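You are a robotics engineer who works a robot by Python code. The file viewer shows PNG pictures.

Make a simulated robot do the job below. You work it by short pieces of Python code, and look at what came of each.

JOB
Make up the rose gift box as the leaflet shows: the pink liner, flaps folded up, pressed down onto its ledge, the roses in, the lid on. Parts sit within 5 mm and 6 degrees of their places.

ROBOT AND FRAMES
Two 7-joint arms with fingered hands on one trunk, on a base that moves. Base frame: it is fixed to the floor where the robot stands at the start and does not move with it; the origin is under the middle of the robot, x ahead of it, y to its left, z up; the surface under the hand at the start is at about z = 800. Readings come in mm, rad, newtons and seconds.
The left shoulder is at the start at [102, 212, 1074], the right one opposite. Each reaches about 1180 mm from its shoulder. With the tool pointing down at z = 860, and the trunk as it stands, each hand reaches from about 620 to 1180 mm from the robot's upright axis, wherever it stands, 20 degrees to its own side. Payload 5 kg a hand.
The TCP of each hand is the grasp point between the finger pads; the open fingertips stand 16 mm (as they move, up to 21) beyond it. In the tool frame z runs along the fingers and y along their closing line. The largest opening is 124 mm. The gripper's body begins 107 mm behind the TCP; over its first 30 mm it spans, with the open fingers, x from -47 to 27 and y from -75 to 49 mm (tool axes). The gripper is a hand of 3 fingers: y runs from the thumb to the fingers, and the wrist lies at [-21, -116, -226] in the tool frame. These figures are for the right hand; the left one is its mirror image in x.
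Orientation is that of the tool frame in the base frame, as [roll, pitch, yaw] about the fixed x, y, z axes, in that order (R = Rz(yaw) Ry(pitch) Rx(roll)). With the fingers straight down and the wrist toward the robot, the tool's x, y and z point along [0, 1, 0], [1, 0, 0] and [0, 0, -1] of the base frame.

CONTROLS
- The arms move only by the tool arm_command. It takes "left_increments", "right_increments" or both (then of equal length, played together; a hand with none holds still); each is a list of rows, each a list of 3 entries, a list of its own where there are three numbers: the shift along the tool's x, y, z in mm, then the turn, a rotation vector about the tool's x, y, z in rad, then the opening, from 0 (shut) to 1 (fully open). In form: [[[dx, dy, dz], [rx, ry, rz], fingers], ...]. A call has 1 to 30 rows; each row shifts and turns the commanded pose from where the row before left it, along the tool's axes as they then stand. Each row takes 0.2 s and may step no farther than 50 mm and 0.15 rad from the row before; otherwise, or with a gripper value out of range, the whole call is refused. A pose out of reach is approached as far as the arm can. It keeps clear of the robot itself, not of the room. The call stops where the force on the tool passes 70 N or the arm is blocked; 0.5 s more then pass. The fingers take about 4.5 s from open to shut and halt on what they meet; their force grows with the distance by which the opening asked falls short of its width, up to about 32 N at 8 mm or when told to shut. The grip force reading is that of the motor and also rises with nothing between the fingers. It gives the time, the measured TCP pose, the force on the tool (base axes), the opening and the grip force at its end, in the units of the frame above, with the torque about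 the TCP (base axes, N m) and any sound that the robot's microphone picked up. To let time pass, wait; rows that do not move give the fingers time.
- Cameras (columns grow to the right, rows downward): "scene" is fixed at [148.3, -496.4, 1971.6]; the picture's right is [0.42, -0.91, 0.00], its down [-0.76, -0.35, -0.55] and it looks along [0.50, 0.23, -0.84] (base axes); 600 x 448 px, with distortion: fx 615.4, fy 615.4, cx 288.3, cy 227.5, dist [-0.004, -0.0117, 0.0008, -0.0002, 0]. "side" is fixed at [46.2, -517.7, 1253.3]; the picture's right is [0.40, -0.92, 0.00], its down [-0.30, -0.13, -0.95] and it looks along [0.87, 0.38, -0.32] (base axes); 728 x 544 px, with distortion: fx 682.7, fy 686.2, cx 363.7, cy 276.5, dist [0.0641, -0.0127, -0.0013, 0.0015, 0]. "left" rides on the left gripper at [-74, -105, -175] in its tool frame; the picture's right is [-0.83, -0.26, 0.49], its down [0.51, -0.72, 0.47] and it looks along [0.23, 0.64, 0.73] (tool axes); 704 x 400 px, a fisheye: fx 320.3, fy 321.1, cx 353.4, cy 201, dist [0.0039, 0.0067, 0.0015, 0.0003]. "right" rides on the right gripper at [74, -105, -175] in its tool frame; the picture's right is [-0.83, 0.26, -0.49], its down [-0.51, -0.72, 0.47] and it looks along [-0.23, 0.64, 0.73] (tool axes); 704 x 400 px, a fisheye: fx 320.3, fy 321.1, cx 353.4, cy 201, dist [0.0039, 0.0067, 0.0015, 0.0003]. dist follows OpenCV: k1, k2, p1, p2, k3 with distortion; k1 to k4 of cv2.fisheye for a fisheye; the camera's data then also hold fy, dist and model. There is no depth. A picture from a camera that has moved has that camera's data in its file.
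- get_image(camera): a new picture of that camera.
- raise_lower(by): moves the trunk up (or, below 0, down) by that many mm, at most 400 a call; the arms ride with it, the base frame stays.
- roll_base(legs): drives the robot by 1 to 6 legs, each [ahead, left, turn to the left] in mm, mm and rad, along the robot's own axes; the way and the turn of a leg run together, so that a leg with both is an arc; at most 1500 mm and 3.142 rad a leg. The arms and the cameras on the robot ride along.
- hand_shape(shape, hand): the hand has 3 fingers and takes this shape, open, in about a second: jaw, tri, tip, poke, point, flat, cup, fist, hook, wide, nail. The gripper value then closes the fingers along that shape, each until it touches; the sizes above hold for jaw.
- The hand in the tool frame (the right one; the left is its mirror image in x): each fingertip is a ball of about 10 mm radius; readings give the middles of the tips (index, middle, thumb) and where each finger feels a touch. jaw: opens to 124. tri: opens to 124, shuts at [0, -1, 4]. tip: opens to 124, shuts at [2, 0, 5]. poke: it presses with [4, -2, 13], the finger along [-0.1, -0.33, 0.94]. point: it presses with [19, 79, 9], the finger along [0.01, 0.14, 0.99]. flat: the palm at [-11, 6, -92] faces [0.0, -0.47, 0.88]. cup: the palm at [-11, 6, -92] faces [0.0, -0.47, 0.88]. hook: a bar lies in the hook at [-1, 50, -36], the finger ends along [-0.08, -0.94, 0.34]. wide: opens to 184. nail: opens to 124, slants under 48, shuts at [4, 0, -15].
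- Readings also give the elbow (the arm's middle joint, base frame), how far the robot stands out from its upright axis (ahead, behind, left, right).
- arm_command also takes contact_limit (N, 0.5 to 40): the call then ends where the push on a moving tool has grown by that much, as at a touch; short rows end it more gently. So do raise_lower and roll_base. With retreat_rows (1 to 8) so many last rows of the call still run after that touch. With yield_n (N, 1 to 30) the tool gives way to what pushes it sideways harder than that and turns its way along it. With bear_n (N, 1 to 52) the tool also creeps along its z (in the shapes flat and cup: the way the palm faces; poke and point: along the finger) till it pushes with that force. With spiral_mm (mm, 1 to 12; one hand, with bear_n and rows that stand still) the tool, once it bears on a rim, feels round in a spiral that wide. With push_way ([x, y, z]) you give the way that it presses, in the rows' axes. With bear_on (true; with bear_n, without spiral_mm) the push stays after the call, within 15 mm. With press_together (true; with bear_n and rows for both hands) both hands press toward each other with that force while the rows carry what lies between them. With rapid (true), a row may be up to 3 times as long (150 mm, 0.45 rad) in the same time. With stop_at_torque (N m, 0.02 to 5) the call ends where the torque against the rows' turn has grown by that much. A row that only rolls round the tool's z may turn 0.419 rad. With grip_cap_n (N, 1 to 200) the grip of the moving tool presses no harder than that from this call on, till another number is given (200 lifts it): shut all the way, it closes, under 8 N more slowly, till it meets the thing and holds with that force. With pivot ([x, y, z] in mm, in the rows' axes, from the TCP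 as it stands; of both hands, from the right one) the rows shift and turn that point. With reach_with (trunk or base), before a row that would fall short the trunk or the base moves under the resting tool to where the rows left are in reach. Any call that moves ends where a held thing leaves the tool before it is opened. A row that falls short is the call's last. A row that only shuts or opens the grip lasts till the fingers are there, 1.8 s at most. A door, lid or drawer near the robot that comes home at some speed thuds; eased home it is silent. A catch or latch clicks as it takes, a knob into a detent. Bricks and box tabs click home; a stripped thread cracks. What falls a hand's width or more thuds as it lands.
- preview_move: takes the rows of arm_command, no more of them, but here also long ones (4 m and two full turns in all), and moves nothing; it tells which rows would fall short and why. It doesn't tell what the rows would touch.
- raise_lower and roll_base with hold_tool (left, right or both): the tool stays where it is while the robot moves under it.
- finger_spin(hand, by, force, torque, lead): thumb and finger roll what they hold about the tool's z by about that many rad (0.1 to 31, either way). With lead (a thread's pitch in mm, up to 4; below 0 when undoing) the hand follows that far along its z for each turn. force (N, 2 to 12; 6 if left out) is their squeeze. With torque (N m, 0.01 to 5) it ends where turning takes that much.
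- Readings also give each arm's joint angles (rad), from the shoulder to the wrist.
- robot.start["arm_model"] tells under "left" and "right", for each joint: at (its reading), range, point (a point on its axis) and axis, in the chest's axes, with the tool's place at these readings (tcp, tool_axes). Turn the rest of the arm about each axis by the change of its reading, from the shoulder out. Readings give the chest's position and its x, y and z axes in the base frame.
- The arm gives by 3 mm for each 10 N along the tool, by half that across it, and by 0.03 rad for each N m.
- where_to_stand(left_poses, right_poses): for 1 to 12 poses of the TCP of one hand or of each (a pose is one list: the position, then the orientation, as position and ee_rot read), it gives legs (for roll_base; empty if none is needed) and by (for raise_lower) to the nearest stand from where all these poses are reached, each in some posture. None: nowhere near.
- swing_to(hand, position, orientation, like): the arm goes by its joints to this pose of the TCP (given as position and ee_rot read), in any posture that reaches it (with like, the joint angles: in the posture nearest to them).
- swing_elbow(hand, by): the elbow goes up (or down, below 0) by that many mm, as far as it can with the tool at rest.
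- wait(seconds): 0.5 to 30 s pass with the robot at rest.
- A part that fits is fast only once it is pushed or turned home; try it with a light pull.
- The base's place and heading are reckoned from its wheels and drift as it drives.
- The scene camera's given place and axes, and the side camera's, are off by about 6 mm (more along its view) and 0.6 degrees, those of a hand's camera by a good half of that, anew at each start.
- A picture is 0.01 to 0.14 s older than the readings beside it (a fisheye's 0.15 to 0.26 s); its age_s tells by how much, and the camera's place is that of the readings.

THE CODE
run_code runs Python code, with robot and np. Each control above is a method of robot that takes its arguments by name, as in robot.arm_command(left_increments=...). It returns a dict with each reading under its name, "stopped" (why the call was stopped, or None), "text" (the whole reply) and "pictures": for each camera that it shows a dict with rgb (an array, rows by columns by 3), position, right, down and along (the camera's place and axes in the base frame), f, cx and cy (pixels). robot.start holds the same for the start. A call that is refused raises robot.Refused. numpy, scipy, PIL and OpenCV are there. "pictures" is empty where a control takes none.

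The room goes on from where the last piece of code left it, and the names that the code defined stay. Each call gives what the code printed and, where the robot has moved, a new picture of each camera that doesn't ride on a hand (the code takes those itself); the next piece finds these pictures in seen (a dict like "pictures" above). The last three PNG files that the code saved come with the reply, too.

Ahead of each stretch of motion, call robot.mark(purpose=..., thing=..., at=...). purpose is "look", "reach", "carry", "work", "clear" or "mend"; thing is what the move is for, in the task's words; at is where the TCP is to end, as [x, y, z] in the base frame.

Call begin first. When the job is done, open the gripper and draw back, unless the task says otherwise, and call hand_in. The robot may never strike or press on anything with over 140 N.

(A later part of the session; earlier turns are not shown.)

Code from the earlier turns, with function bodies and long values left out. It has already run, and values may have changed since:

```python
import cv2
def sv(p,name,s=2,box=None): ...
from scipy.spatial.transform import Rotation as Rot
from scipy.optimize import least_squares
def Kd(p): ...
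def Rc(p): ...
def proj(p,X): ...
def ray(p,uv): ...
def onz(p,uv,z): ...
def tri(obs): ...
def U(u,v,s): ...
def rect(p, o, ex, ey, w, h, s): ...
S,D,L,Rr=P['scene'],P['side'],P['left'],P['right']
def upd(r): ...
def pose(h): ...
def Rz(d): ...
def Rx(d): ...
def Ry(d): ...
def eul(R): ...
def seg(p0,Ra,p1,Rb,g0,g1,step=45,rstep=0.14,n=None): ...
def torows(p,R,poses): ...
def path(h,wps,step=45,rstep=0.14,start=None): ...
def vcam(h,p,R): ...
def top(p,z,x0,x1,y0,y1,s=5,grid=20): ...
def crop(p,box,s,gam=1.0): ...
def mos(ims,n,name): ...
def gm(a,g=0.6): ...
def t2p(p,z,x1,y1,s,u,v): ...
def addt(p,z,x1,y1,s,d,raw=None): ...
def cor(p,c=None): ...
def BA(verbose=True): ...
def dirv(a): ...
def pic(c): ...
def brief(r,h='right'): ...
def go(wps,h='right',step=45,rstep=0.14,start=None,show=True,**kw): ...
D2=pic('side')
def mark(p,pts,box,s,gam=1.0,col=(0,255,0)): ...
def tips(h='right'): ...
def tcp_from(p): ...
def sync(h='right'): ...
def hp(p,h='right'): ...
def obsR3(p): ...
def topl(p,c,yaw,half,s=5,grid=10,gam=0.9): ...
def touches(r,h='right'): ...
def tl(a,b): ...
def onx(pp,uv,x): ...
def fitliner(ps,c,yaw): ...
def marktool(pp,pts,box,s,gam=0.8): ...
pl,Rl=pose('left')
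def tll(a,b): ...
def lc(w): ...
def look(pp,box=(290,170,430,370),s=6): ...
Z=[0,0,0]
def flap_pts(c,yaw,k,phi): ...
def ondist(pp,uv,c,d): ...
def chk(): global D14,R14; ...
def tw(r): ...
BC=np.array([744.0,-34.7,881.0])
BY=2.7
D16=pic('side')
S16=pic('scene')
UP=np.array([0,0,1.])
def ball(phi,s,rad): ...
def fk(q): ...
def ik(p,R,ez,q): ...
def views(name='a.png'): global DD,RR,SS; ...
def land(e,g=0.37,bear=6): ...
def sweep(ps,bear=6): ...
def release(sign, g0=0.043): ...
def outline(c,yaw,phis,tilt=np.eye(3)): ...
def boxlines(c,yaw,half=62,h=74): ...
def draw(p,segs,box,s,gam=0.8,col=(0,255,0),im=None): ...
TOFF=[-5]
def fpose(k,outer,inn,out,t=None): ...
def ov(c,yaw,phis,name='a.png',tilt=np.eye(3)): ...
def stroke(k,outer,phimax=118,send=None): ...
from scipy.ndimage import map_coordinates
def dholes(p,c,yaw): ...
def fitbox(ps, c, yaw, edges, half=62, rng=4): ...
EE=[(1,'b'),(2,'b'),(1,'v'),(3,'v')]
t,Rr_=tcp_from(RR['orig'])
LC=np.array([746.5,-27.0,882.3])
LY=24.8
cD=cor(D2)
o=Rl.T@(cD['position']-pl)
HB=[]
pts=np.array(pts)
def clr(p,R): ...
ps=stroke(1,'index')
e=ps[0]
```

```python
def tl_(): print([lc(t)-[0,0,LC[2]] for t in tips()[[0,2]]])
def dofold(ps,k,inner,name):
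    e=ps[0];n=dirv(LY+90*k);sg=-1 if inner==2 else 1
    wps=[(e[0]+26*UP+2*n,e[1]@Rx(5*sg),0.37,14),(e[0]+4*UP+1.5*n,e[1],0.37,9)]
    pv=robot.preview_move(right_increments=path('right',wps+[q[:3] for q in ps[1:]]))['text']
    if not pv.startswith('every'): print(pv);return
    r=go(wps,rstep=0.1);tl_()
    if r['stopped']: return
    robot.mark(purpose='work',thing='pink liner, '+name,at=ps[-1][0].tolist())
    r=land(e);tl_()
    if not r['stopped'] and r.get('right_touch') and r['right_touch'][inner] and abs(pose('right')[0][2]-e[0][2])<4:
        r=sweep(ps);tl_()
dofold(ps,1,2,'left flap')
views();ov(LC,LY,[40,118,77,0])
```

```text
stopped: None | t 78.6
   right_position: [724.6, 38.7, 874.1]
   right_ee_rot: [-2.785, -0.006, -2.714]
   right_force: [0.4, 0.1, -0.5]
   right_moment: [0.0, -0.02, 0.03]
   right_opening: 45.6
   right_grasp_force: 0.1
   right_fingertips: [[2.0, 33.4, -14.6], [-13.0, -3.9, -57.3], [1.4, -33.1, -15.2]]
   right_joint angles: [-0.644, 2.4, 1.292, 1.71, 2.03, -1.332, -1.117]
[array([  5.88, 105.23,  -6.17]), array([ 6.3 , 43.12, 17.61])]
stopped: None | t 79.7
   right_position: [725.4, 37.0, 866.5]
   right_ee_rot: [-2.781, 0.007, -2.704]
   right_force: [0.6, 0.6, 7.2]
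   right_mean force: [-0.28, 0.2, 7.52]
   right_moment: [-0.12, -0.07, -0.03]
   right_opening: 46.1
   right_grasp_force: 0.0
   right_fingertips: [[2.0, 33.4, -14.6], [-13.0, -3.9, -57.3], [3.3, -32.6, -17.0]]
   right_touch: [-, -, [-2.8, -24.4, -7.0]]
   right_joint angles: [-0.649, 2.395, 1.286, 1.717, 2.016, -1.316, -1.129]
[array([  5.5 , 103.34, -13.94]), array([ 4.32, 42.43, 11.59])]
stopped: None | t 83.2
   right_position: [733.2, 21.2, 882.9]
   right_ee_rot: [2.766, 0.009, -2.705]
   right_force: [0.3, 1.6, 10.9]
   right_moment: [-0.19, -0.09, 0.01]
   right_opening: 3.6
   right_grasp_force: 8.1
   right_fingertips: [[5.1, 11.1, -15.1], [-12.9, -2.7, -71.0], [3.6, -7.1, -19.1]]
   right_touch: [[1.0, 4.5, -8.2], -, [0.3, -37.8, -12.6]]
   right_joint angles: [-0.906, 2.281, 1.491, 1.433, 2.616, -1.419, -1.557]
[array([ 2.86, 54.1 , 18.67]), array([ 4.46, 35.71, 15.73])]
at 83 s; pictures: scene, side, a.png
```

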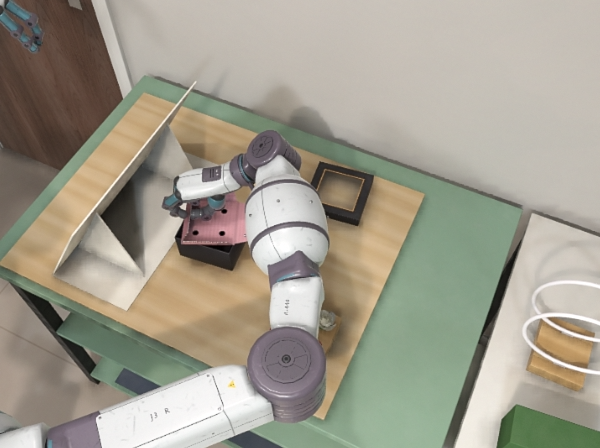

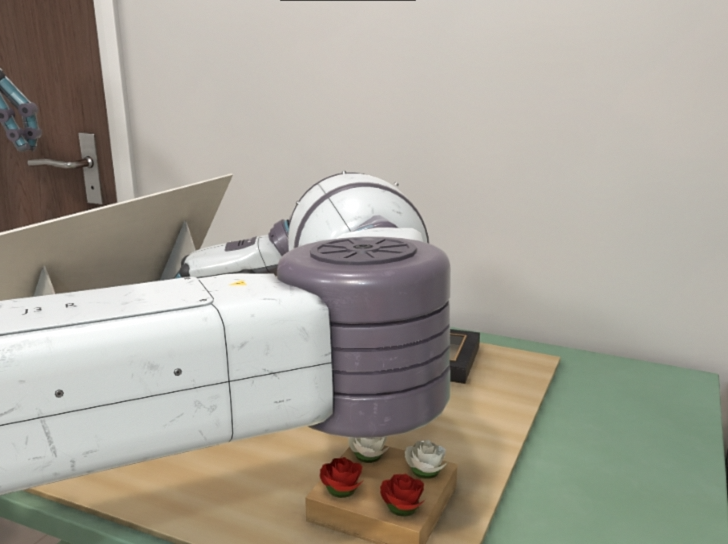

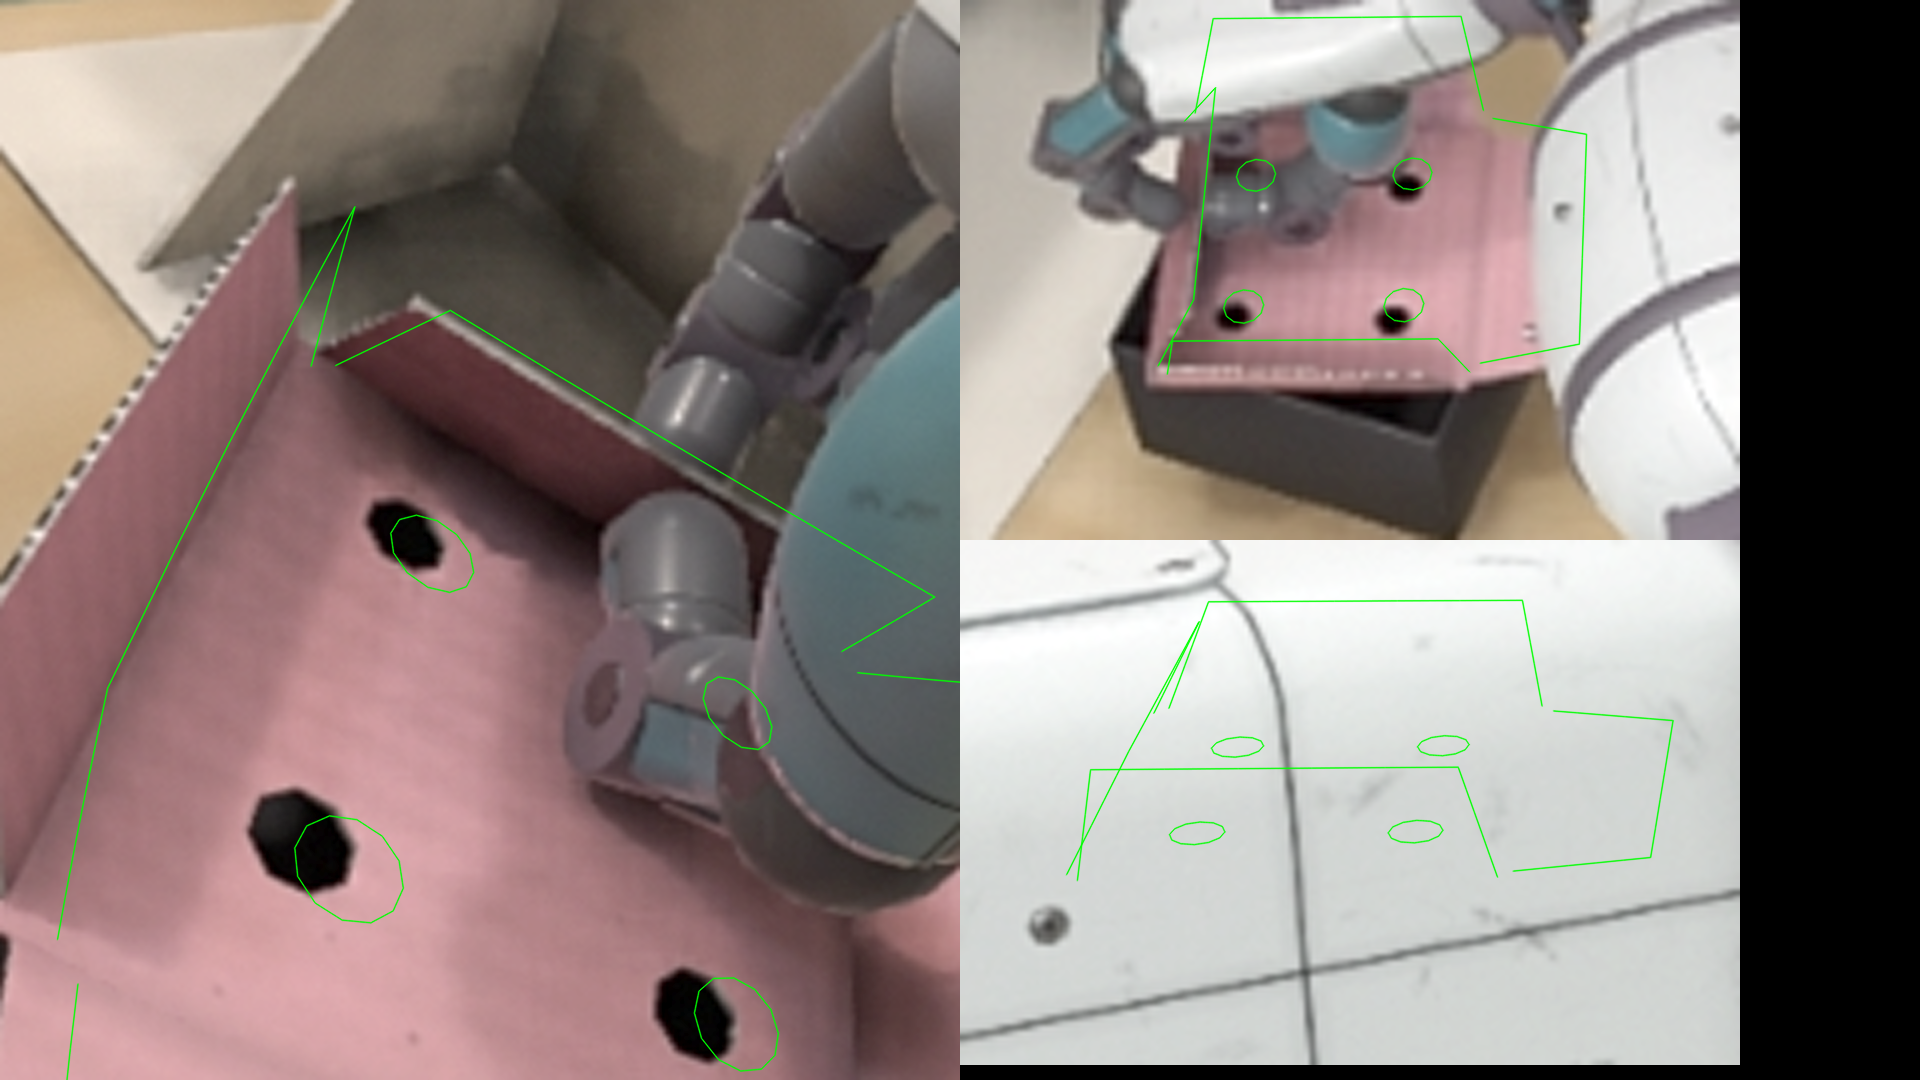

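```python
robot.mark(purpose='clear',thing='pink liner, left flap',at=(pose('right')[0]+[0,5,40]).tolist())
rows=[[[0,3,0],[-0.13,0,0],0.06],[[0,3,0],[-0.04,0,0],0.105],[[0,3,0],Z,0.15],[[0,3,0],Z,0.2]]
r=upd(robot.arm_command(right_increments=rows,pivot=[0,-38,-13]));brief(r)
p,R=pose('right')
ps=stroke(3,'thumb',120,18.5);e=ps[0]
robot.mark(purpose='reach',thing='pink liner, right flap',at=e[0].tolist())
wps=[(p+12*UP,R,0.2),(p+26*UP,R,0.37),(e[0]+46*UP+6*dirv(LY+270),e[1]@Rx(4),0.37,35)]
pv=robot.preview_move(right_increments=path('right',wps+[q[:3] for q in ps[:4]]))['text'];print(pv)
r=go(wps if pv.startswith('every') else wps[:2])
views();print(fitliner([SS],LC,LY));ov(LC,LY,[40,75,72,0])
```

```text
stopped: None | t 84.6
   right_position: [728.6, 30.0, 898.2]
   right_ee_rot: [2.605, 0.006, -2.708]
   right_force: [-0.8, 5.3, 14.2]
   right_moment: [-0.62, -0.27, 0.0]
   right_opening: 30.8
   right_grasp_force: 0.0
   right_fingertips: [[5.7, 24.6, -14.6], [-12.1, -5.5, -61.3], [3.3, -21.9, -18.7]]
   right_touch: [-, -, [0.3, -53.6, -12.1]]
   right_joint angles: [-0.958, 2.283, 1.532, 1.396, 2.749, -1.45, -1.597]
every row is in reach
right fingertips at the last pose, as now bent (base frame): [[759.0, -70.0, 883.0], [794.0, -103.0, 912.0], [779.0, -109.0, 867.0]]
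stopped: None | t 86.5
   right_position: [776.1, -93.4, 904.2]
   right_ee_rot: [2.834, -0.009, -2.709]
   right_force: [-0.4, 0.2, -0.4]
   right_moment: [-0.03, 0.04, 0.0]
   right_opening: 45.6
   right_grasp_force: 0.1
   right_fingertips: [[3.4, 33.8, -14.6], [-13.1, -4.5, -57.0], [2.7, -33.6, -15.6]]
   right_joint angles: [-0.85, 2.281, 1.461, 1.185, 2.585, -1.651, -1.653]
[[ 23.48  19.99  73.69]
 [-30.55 -38.52  77.5 ]
 [-32.84  17.52  72.56]]
(array([747.19, -36.95, 882.3 ]), np.float64(27.149812548889958))
at 87 s; pictures: scene, side, a.png
```

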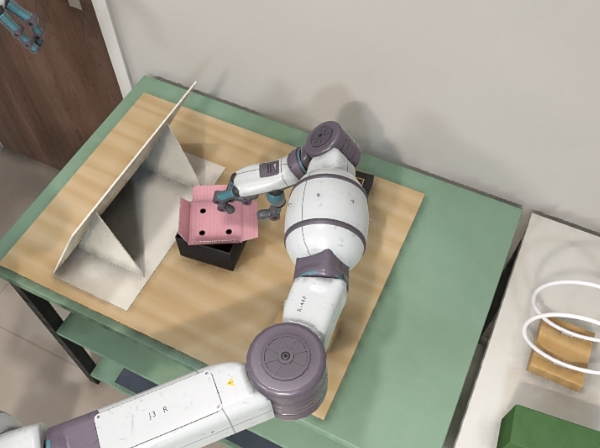

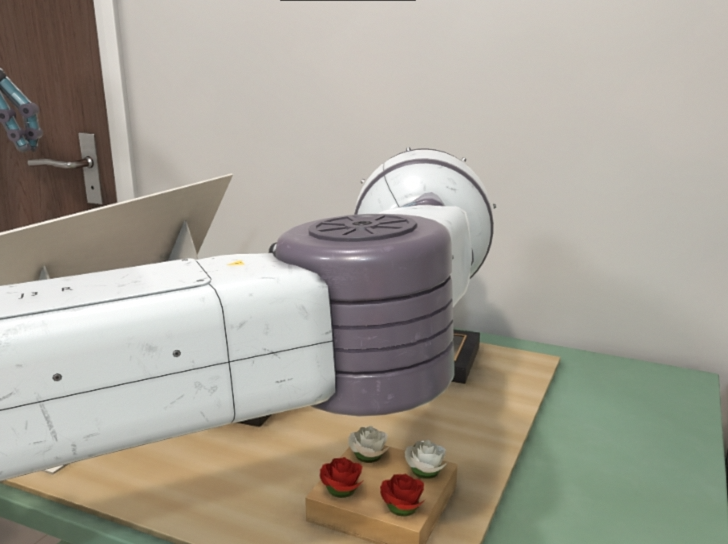

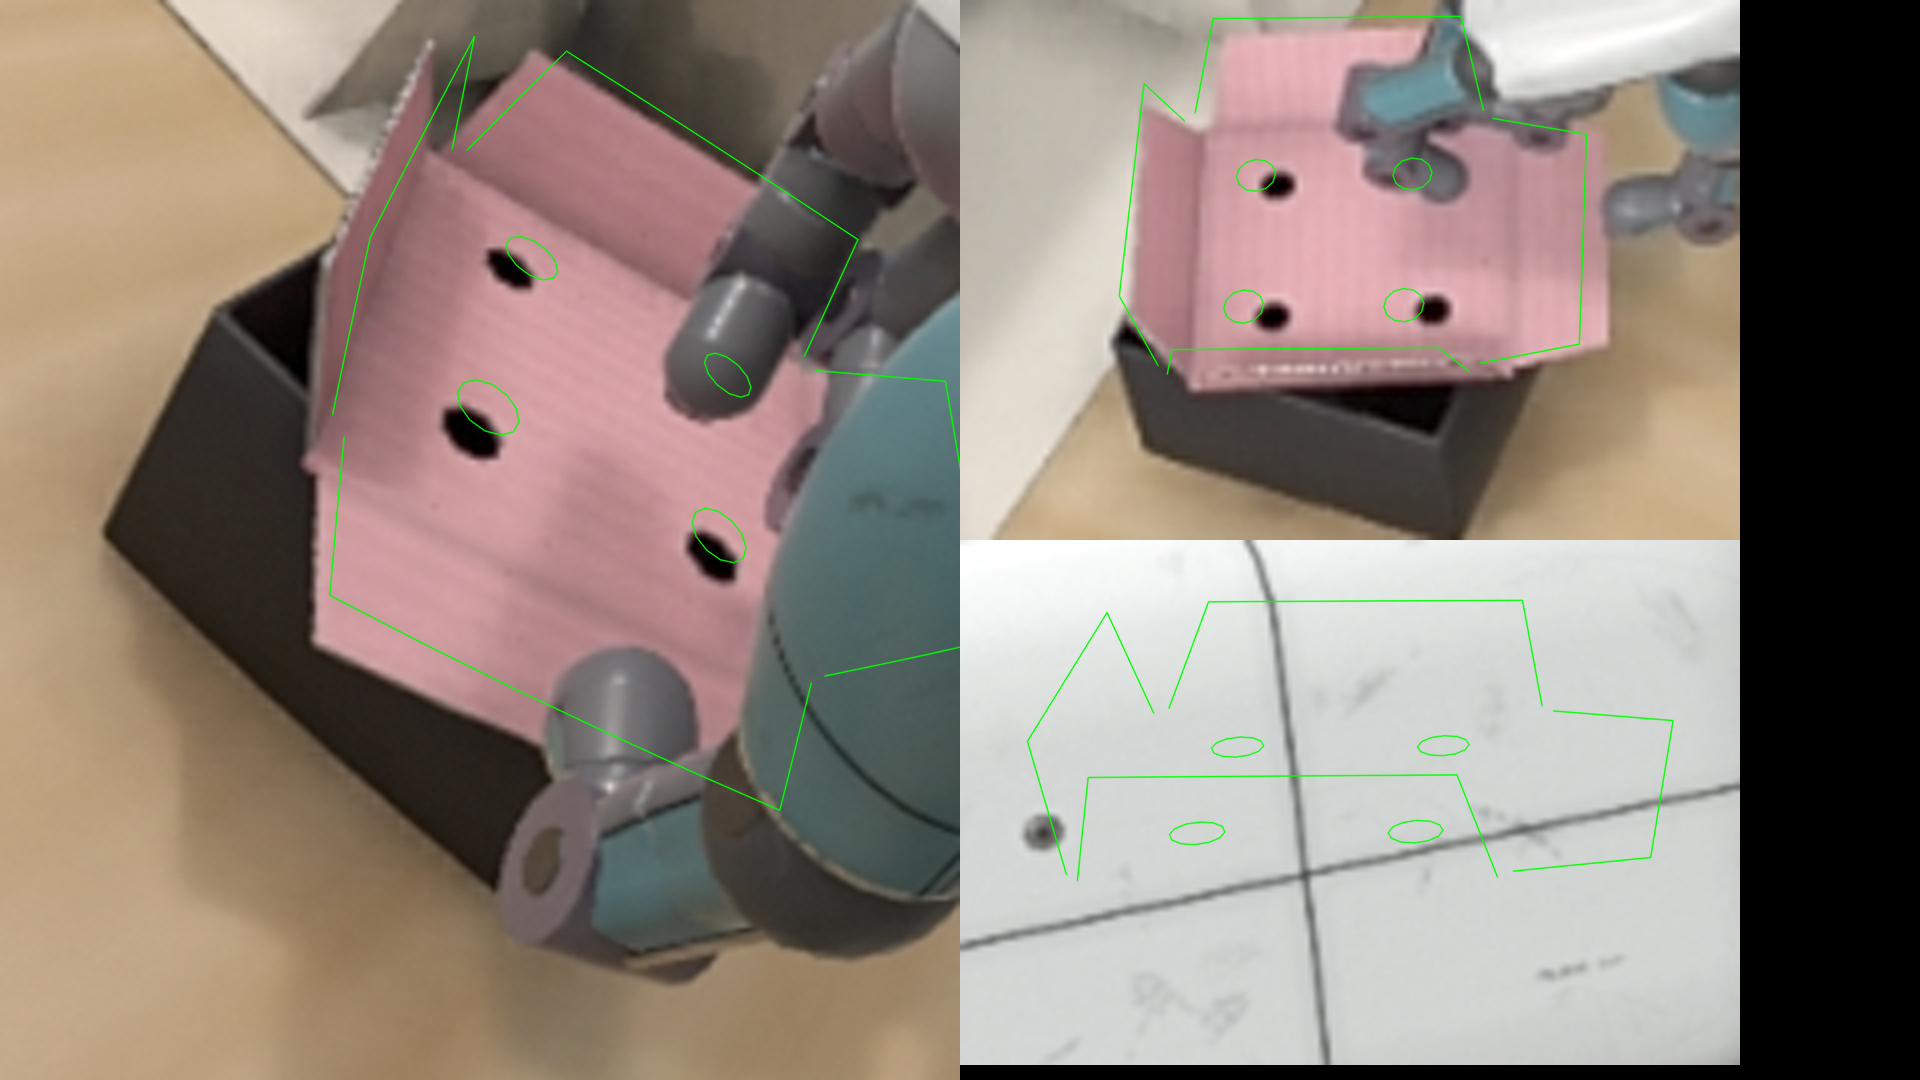

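```python
def fitpts(Q,M):
    qm,mm=Q.mean(0),M.mean(0);A=Q-qm;B=M-mm
    th=np.arctan2((B[:,0]*A[:,1]-B[:,1]*A[:,0]).sum(),(A*B).sum())
    Rm=np.array([[np.cos(th),-np.sin(th)],[np.sin(th),np.cos(th)]]);return qm-Rm@mm,np.degrees(th),np.sqrt((A**2).sum()/(B**2).sum())
H=onz(cor(RR),[U(u,v,4)+(200,130) for u,v in((510,269),(472,433),(712,557))],882.3)
c,y,sc=fitpts(H[:,:2],28.15*np.array([[-1,1],[-1,-1],[1,-1.]]));print(c,y,sc)
LC=np.array([c[0],c[1],882.3]);LY=(y+27.15)/2
ps=stroke(3,'thumb',120,18.5)
if np.linalg.norm(c-[747,-37])<5: dofold(ps,3,0,'right flap')
views();ov(LC,LY,[40,72,72,120])
```

```text
[747.48 -35.73] 27.02495690560362 1.0092813279406032
stopped: None | t 87.7
   right_position: [777.8, -98.2, 870.2]
   right_ee_rot: [2.783, 0.006, -2.666]
   right_force: [0.5, 0.0, -1.1]
   right_moment: [0.03, 0.0, 0.0]
   right_opening: 45.6
   right_grasp_force: 0.1
   right_fingertips: [[3.4, 33.8, -14.6], [-13.1, -4.5, -57.0], [2.7, -33.6, -15.6]]
   right_joint angles: [-0.908, 2.3, 1.463, 1.127, 2.609, -1.686, -1.747]
[array([ -5.08, -42.91,  13.41]), array([  -4.07, -106.37,   -9.3 ])]
stopped: None | t 88.8
   right_position: [774.5, -97.2, 867.2]
   right_ee_rot: [2.777, -0.002, -2.666]
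   right_force: [-0.2, -1.1, 6.4]
   right_mean force: [0.76, -1.24, 7.36]
   right_moment: [0.18, 0.13, -0.01]
   right_opening: 45.6
   right_grasp_force: 0.1
   right_fingertips: [[3.4, 33.8, -14.6], [-13.1, -4.5, -57.0], [2.7, -33.6, -15.6]]
   right_touch: [[8.1, 27.4, -4.9], -, -]
   right_joint angles: [-0.913, 2.304, 1.459, 1.124, 2.615, -1.688, -1.745]
[array([ -7.36, -40.67,  10.6 ]), array([  -6.53, -103.99,  -12.5 ])]
stopped: None | t 92.3
   right_position: [767.3, -81.1, 883.0]
   right_ee_rot: [-2.82, 0.001, -2.674]
   right_force: [1.0, 1.1, 11.0]
   right_moment: [0.23, 0.09, -0.1]
   right_opening: 6.3
   right_grasp_force: 7.5
   right_fingertips: [[5.3, 10.2, -16.9], [-13.1, -2.2, -71.1], [3.5, -12.4, -17.3]]
   right_touch: [[4.3, 32.8, -10.0], -, [-2.0, -4.2, -7.4]]
   right_joint angles: [-0.646, 2.293, 1.279, 1.539, 2.082, -1.443, -1.415]
[array([ -8.25, -34.37,  13.5 ]), array([ -6.57, -55.7 ,  21.03])]
at 93 s; pictures: scene, side, a.png
```

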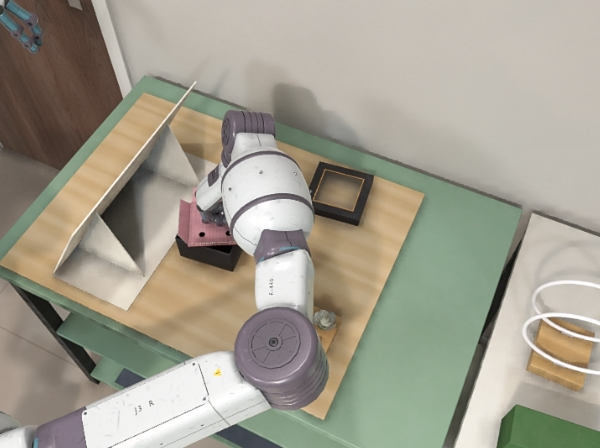

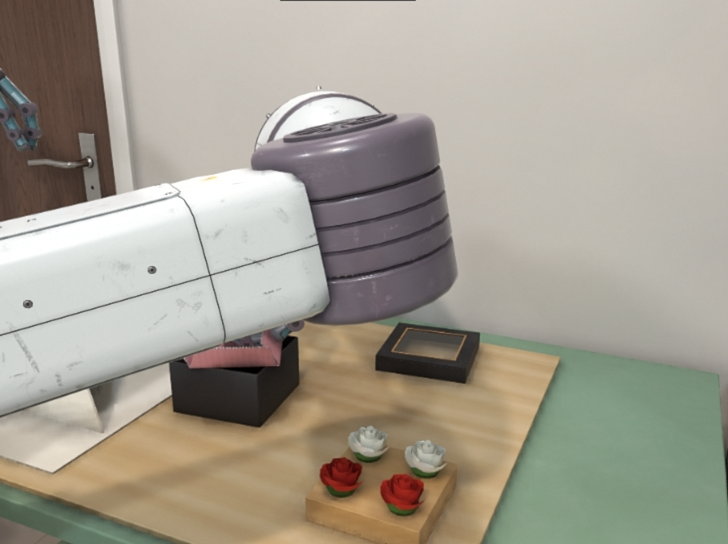

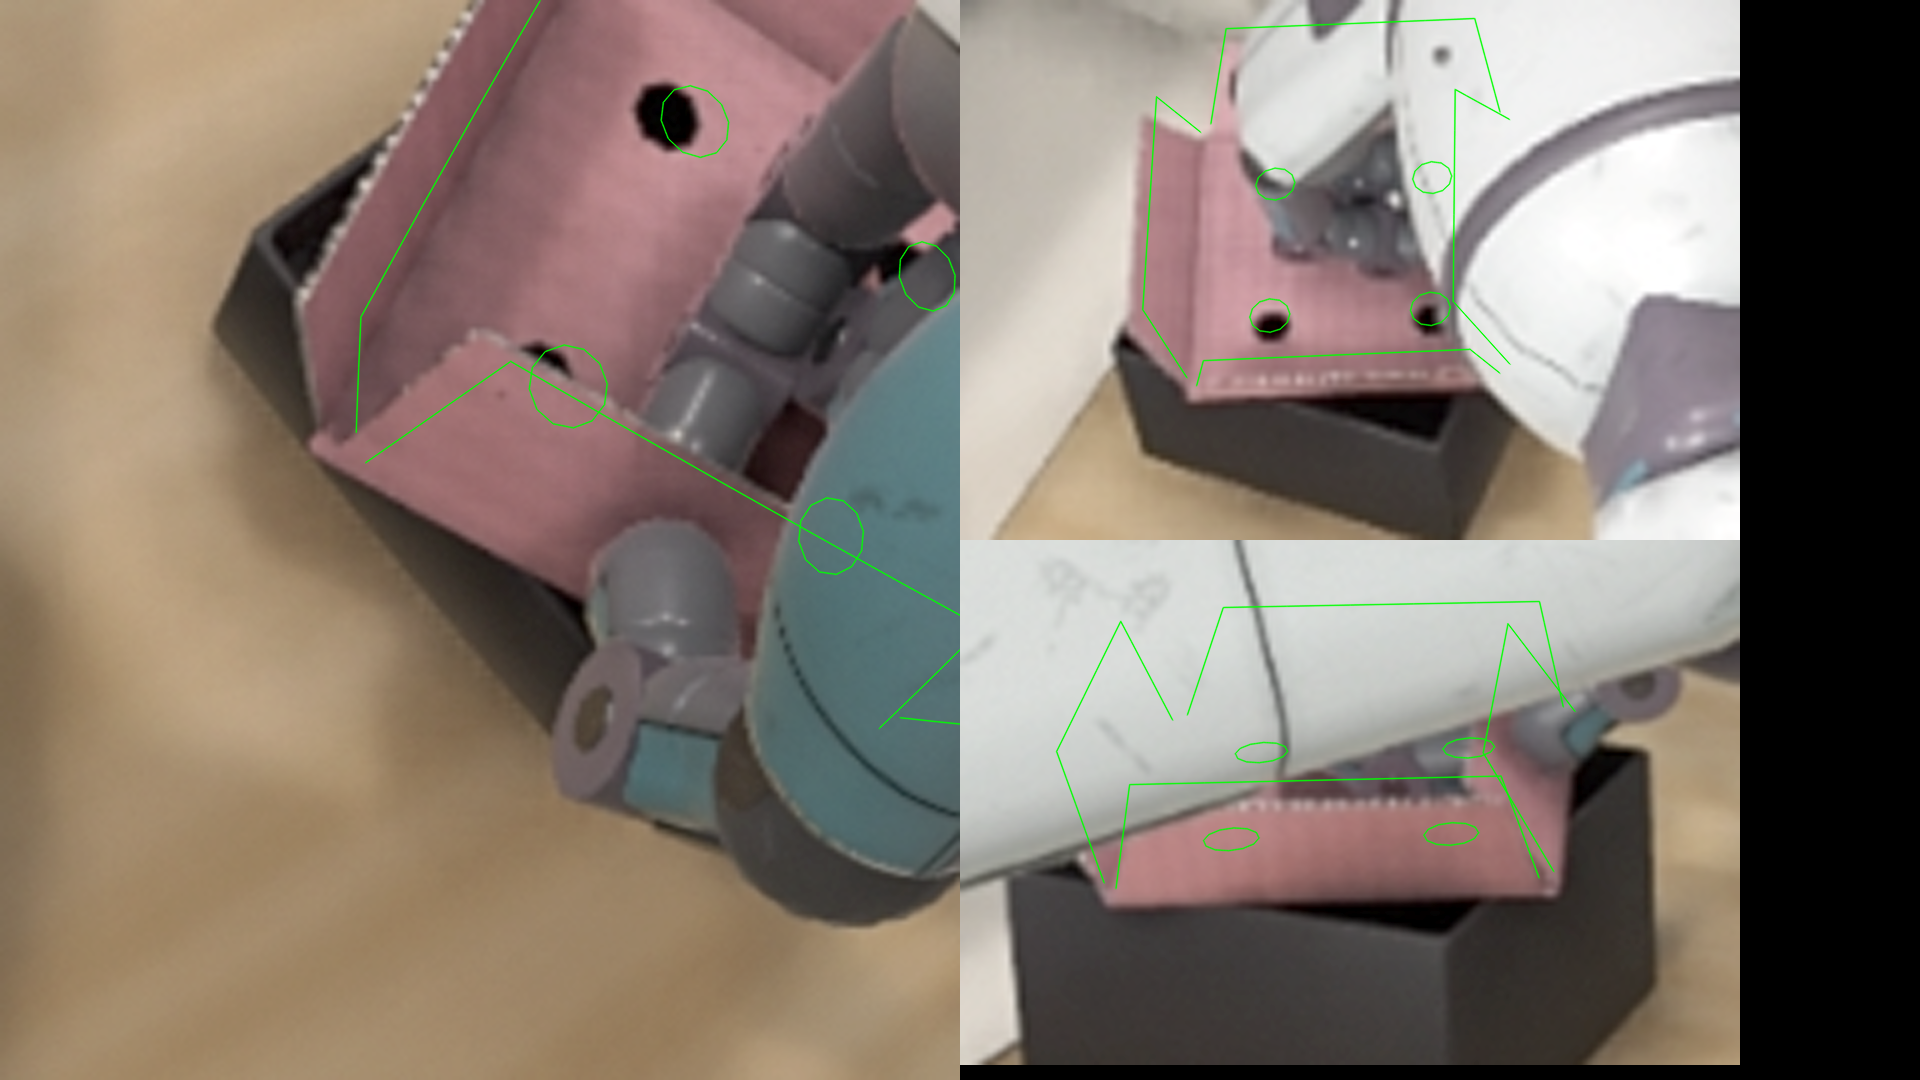

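```python
robot.mark(purpose='clear',thing='pink liner, right flap',at=(pose('right')[0]+[4,-10,35]).tolist())
rows=[[[0,-3.2,-0.4],Z,0.03+0.04*k] for k in range(1,5)]
r=upd(robot.arm_command(right_increments=rows));brief(r)
p,R=pose('right')
e=fpose(0,'index',(37,11.3),(96,7))
robot.mark(purpose='reach',thing='pink liner, far flap',at=e[0].tolist())
wps=[(p+14*UP,R,0.25),(p+38*UP,R@Rx(-8),0.3,14),(e[0]+46*UP,e[1],0.305,35)]
pv=robot.preview_move(right_increments=path('right',wps+[e]))['text'];print(pv)
r=go(wps if pv.startswith('every') else wps[:2])
views();print(fitliner([RR],LC,LY));ov(LC,LY,[40,70,70,70]);print(fitbox([SS,DD],BC,5.5,EE))
```

```text
stopped: None | t 93.8
   right_position: [772.8, -92.6, 886.0]
   right_ee_rot: [-2.819, 0.0, -2.669]
   right_force: [-0.6, -1.6, 7.7]
   right_moment: [0.29, 0.15, 0.03]
   right_opening: 25.8
   right_grasp_force: 0.1
   right_fingertips: [[3.8, 22.4, -14.8], [-13.0, -4.8, -60.7], [2.4, -22.7, -16.0]]
   right_touch: [[3.5, 44.5, -11.0], -, -]
   right_joint angles: [-0.641, 2.29, 1.278, 1.518, 2.084, -1.459, -1.44]
every row is in reach
right fingertips at the last pose, as now bent (base frame): [[830.0, 2.0, 885.0], [815.0, -24.0, 932.0], [789.0, -20.0, 889.0]]
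stopped: None | t 97.4
   right_position: [807.7, -11.5, 916.2]
   right_ee_rot: [-3.07, 0.008, 2.045]
   right_force: [1.5, 0.1, 0.3]
   right_moment: [-0.04, -0.01, 0.03]
   right_opening: 37.5
   right_grasp_force: 0.0
   right_fingertips: [[3.8, 29.1, -14.4], [-13.4, -3.8, -56.3], [3.4, -30.1, -16.3]]
   right_joint angles: [-0.407, 2.264, 1.031, 1.784, 1.63, -0.853, 0.421]
[[ 25.92  37.26 120.19]
 [-30.28  36.5  125.5 ]]
(array([741.91, -28.77, 882.3 ]), np.float64(27.86739711755249))
(array([742.46, -34.35, 881.  ]), np.float64(5.303806989240924), 99, np.float64(0.10281003736426286))
at 97 s; pictures: scene, side, a.png
```

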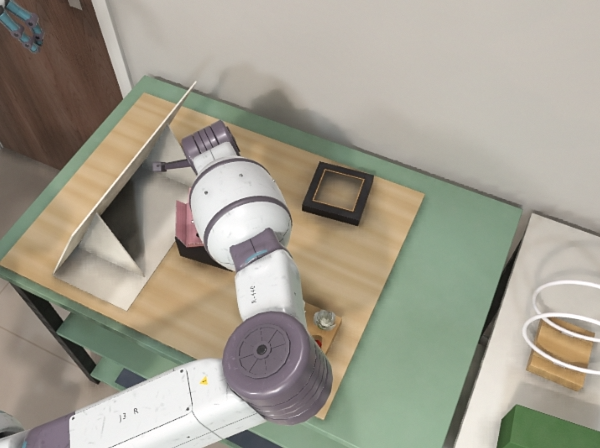

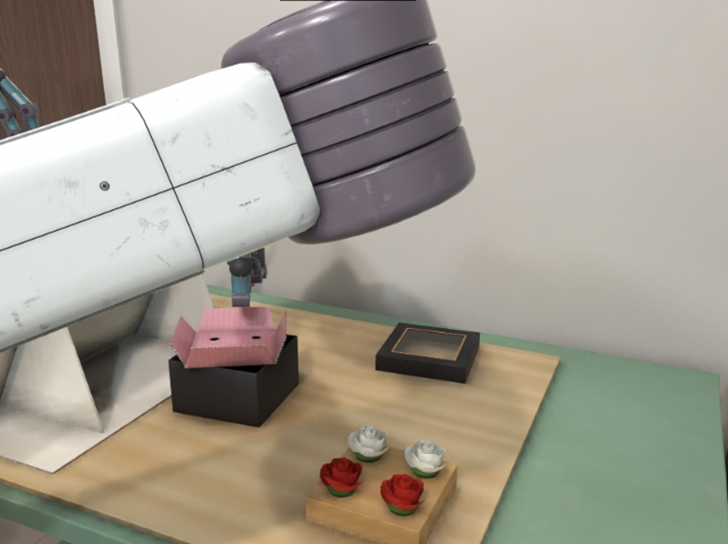

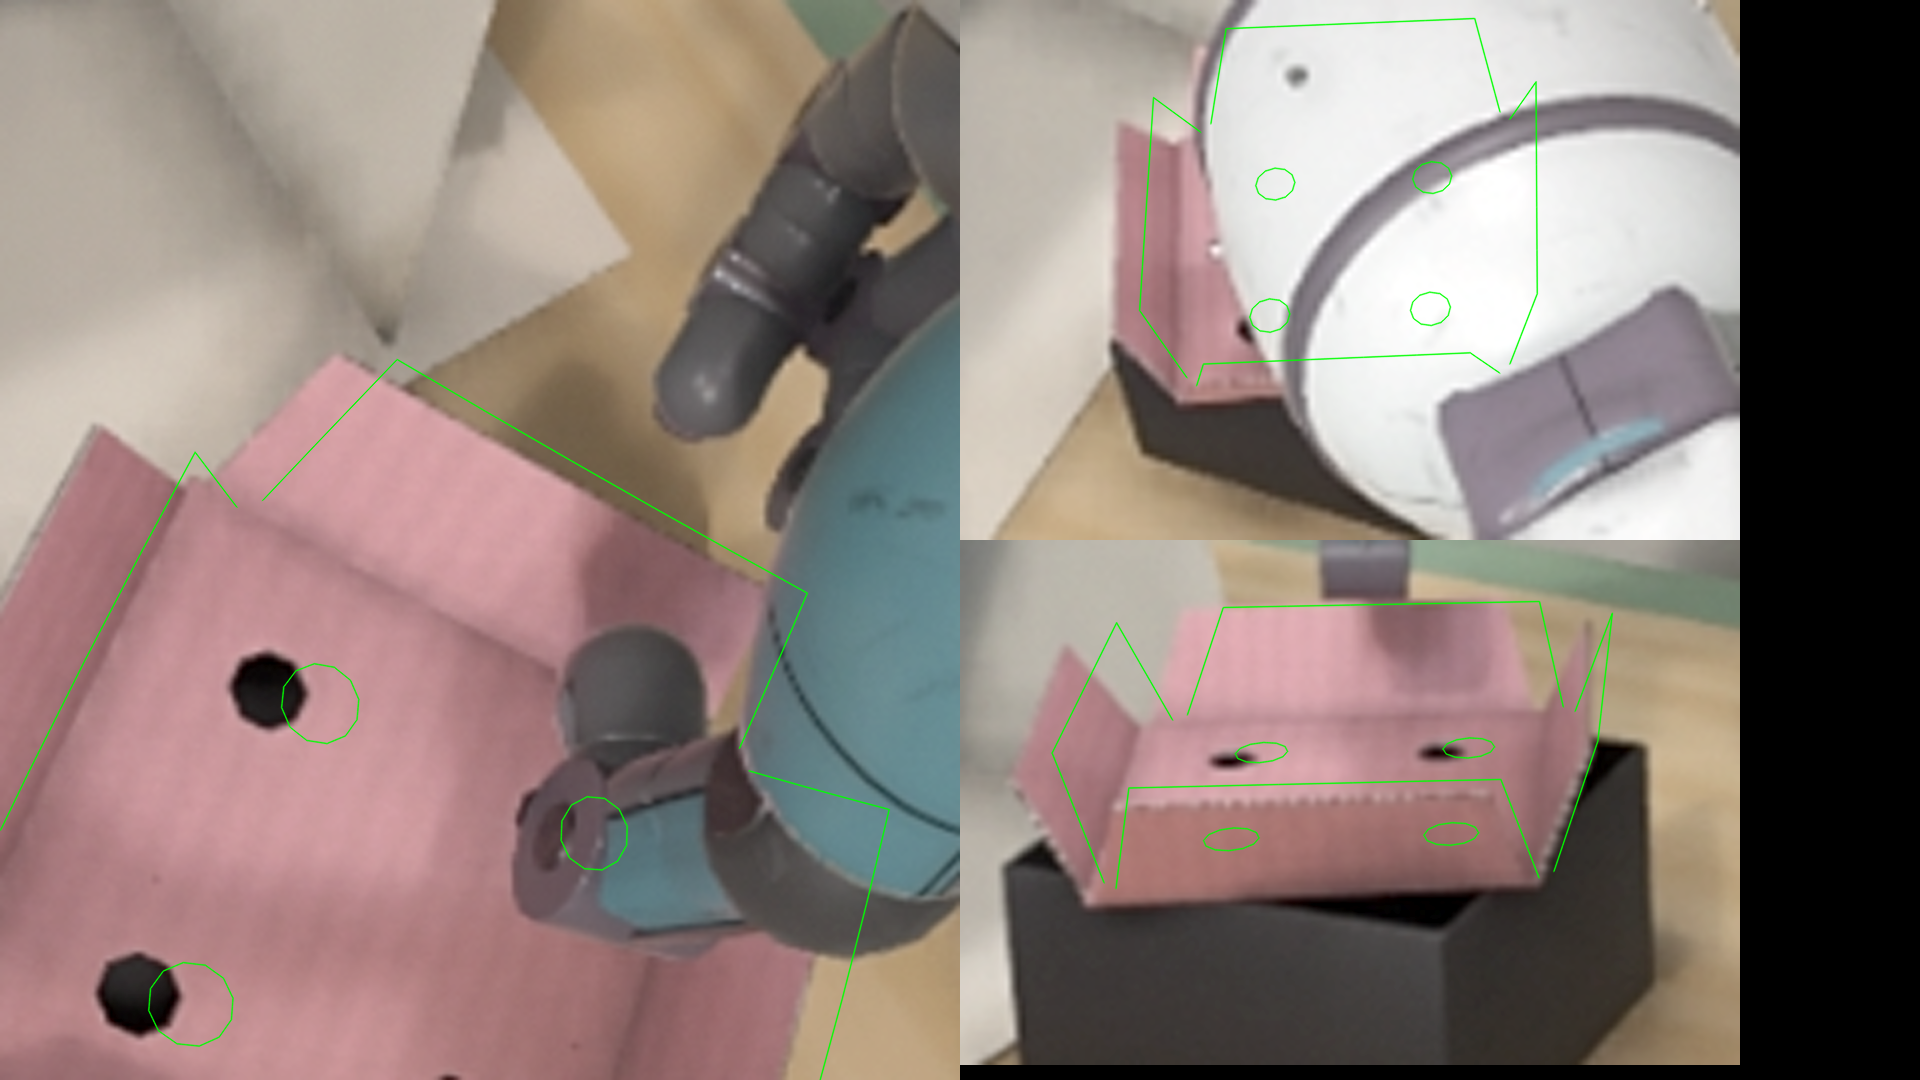

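```python
LC,LY=fitliner([RR],LC,LY);BC=np.array([742.5,-34.35,881]);BY=5.3
TOFF[0]=-2
def fromouts(outs):
    ps=[]
    for o in outs:
        tilt=5
        for it in range(30):
            a=np.radians(tilt)
            inn=np.array([36.3+0.19*tilt,max(11.3,10*np.cos(a)+8.5*np.sin(a),12-25.5*np.sin(a)-5.3*np.cos(a))])
            tilt=0.5*tilt+0.5*np.degrees(np.arctan2(inn[1]-o[1],o[0]-inn[0]))
        ps.append(fpose(0,'index',inn,o)+(tilt,inn,o))
    return ps
ps=fromouts([np.array([96,8.]),np.array([91,9.])]+[ball(f,np.interp(f,[13,60,90,118],[30.5,30,27,25]),9.7) for f in np.linspace(42,120,8)])
e=ps[0];print([(round(q[3]),round(float(q[2]),2)) for q in ps])
r=go([(e[0]+28*UP,e[1],0.305,12),(e[0]+4*UP,e[1],0.305,10)]);tl_()
robot.mark(purpose='work',thing='pink liner, far flap',at=ps[-1][0].tolist())
r=land(e,0.305);tl_()
if not r['stopped'] and r.get('right_touch') and r['right_touch'][2] and abs(pose('right')[0][2]-e[0][2])<4:
    r=sweep(ps);tl_()
views();ov(LC,LY,[120,60,68,66])
```

```text
[[ 25.92  37.26 120.19]
 [-30.28  36.5  125.5 ]]
[(3, 0.3), (2, 0.26), (-1, 0.22), (-7, 0.21), (-12, 0.19), (-15, 0.16), (-18, 0.12), (-20, 0.08), (-22, 0.04), (-23, 0.0)]
stopped: None | t 98.9
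   right_position: [803.5, -1.9, 880.8]
   right_ee_rot: [-3.081, 0.0, 2.054]
   right_force: [0.8, 0.0, 0.2]
   right_moment: [-0.01, 0.03, -0.03]
   right_opening: 37.5
   right_grasp_force: 0.0
   right_fingertips: [[3.8, 29.1, -14.4], [-13.4, -3.8, -56.3], [3.4, -30.1, -16.3]]
   right_joint angles: [-0.456, 2.26, 1.025, 1.813, 1.564, -0.801, 0.466]
[array([96.94, -1.33, 11.11]), array([37.96, -1.54, 16.59])]
stopped: None | t 100.1
   right_position: [801.0, -2.6, 874.1]
   right_ee_rot: [-3.087, 0.003, 2.054]
   right_force: [0.5, -0.2, 6.6]
   right_mean force: [-0.25, -0.29, 6.67]
   right_moment: [-0.05, 0.09, 0.0]
   right_opening: 37.2
   right_grasp_force: 0.1
   right_fingertips: [[3.8, 29.1, -14.4], [-12.6, -4.0, -55.7], [2.9, -29.5, -17.2]]
   right_touch: [-, -, [-1.6, -21.7, -6.9]]
   right_joint angles: [-0.461, 2.257, 1.016, 1.822, 1.543, -0.785, 0.48]
[array([94.33, -0.74,  4.58]), array([35.96, -1.44, 10.58])]
stopped: None | t 102.7
   right_position: [784.6, -11.7, 886.1]
   right_ee_rot: [2.742, 0.005, 2.062]
   right_force: [-0.1, 0.0, 8.1]
   right_moment: [-0.08, 0.21, 0.0]
   right_opening: 4.3
   right_grasp_force: 8.0
   right_fingertips: [[5.8, 11.2, -15.2], [-13.6, -1.9, -70.6], [2.4, -9.1, -18.3]]
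   right_touch: [[0.7, 3.2, -8.2], -, [0.1, -40.4, -12.7]]
   right_joint angles: [-0.572, 2.0, 1.089, 2.066, 0.831, -0.487, 0.935]
[array([50.09,  1.05, 22.13]), array([30.2 , -2.47, 17.11])]
at 103 s; pictures: scene, side, a.png
```

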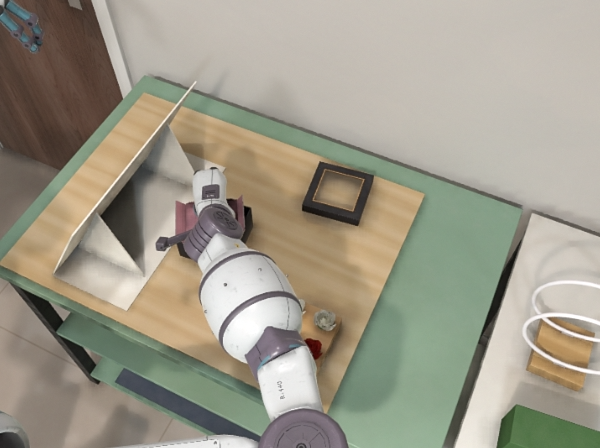

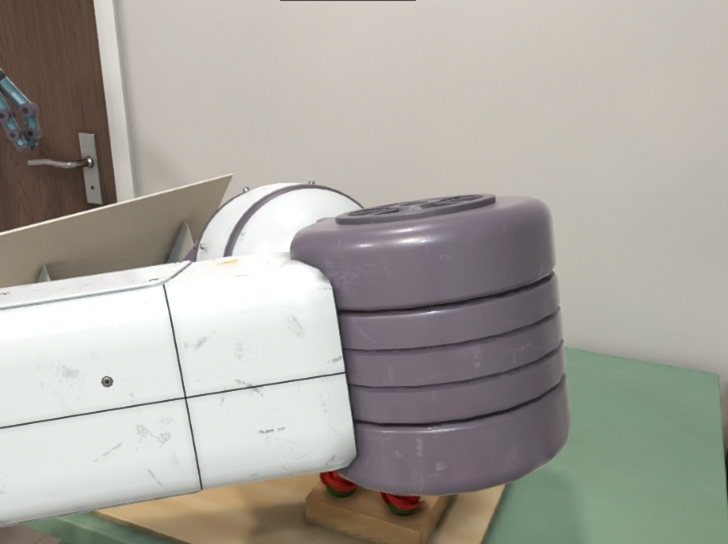

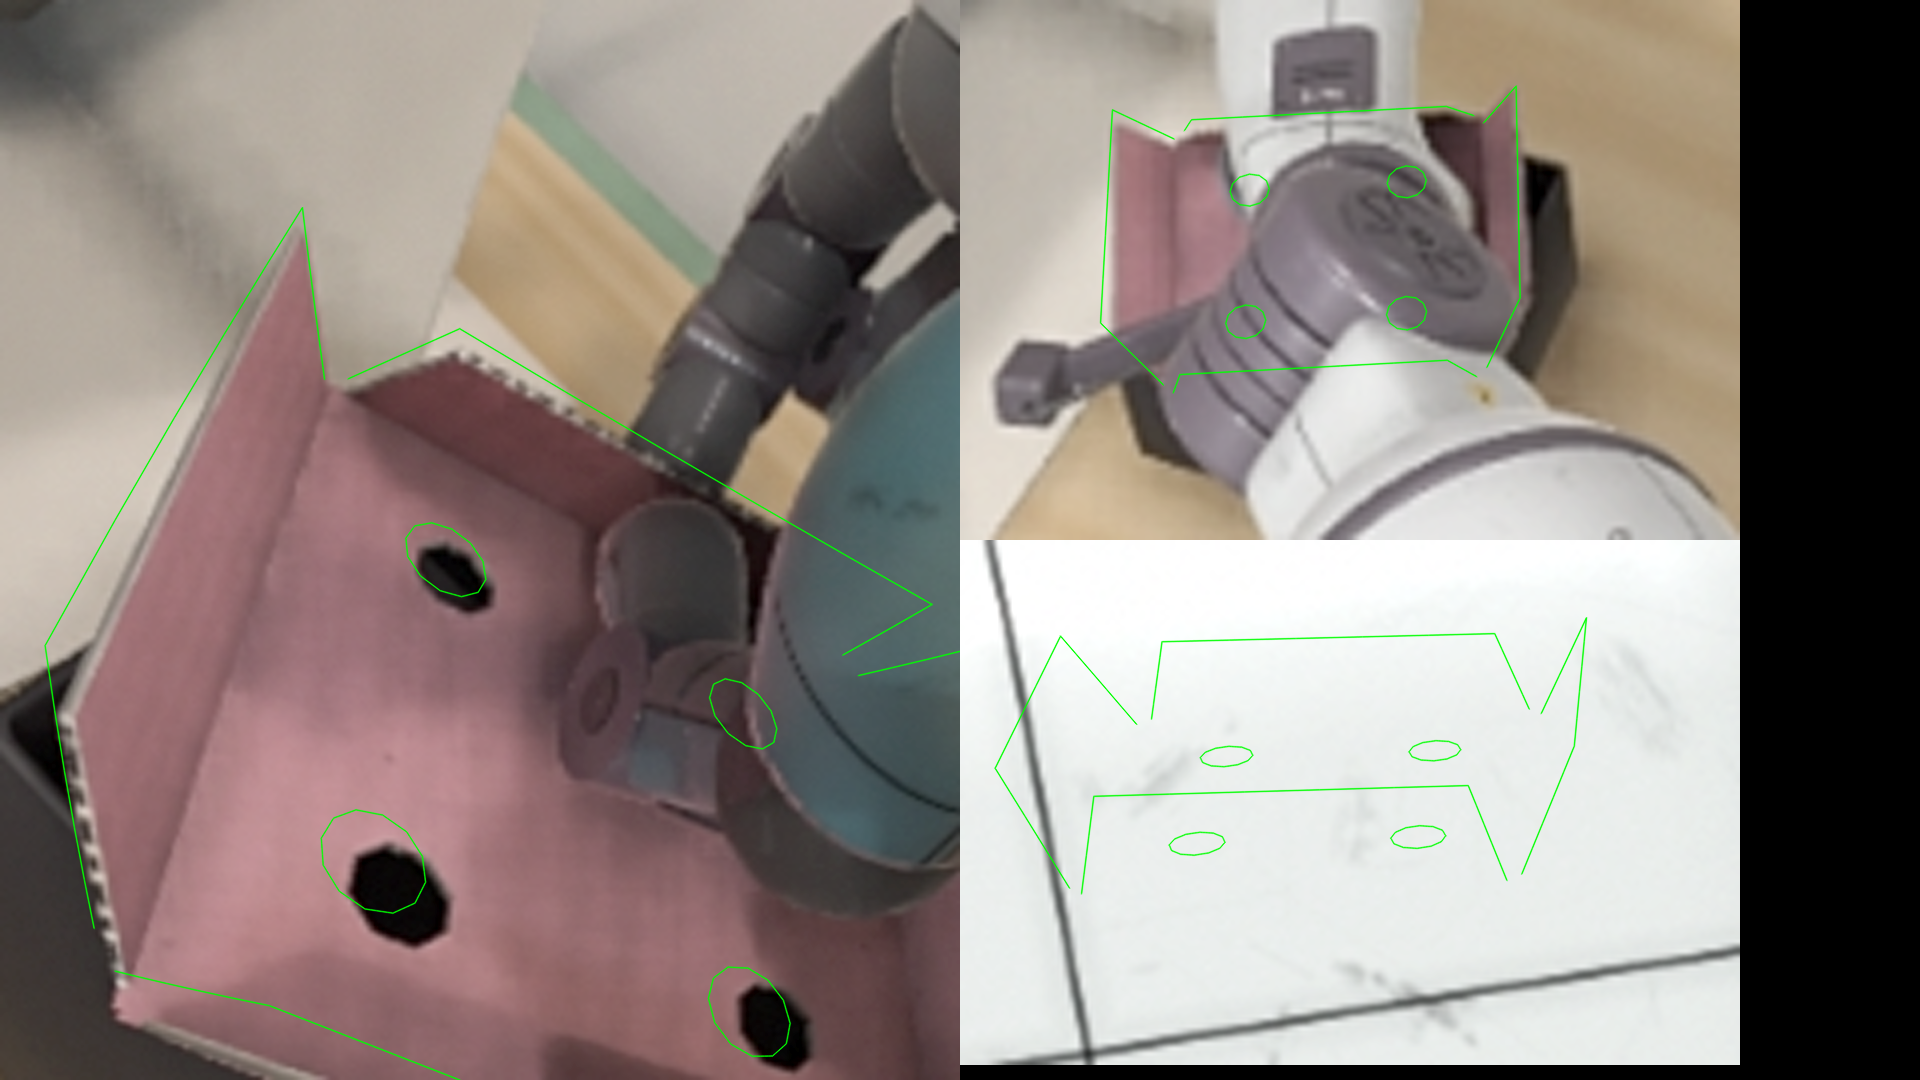

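```python
H=onz(cor(RR),[U(u,v,4)+(200,130) for u,v in((455,578),(399,896),(773,1027))],882.0)
c,y,sc=fitpts(H[:,:2],28.15*np.array([[1,1],[-1,1],[-1,-1.]]));print(c,y,sc)
LC=np.array([c[0],c[1],882.0]);LY=y
p,R=pose('right');cr=LC+56*dirv(LY)-0.6*UP
poses=[]
for k in range(1,9):
    T=Rot.from_rotvec(dirv(LY+90)*np.radians(48*k/8)).as_matrix()
    poses.append((cr+T@(p-cr)+min(k,2)*1.5*UP,T@R,0.0))
robot.mark(purpose='carry',thing='pink liner',at=(BC+55*dirv(BY)+[0,0,8]).tolist())
r=upd(robot.arm_command(right_increments=torows(p,R,poses)));brief(r);tl_()
views();ov(LC,LY,[72,60,68,66]);print(fitliner([RR],LC,LY))
```

```text
[741.7  -32.58] 29.73584984541696 1.005355072161213
stopped: None | t 104.8
   right_position: [791.4, -9.1, 889.1]
   right_ee_rot: [-2.712, 0.016, 2.072]
   right_force: [-0.2, -0.1, -0.4]
   right_moment: [0.03, 0.02, -0.02]
   right_opening: 0.0
   right_grasp_force: 8.0
   right_fingertips: [[7.2, 8.8, -15.0], [-13.6, -1.9, -70.6], [2.5, -9.1, -18.0]]
   right_touch: [[3.9, 0.3, -14.3], -, [3.0, -0.2, -14.5]]
   right_joint angles: [-0.424, 2.443, 0.974, 1.607, 1.876, -1.115, 0.271]
[array([69.18,  2.84, 16.96]), array([54.08, -1.43, 27.21])]
[[ 20.85  23.06 127.12]
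 [-36.77  16.74 125.88]]
(array([741.46, -42.02, 882.  ]), np.float64(36.001533133299844))
at 105 s; pictures: scene, side, a.png
```

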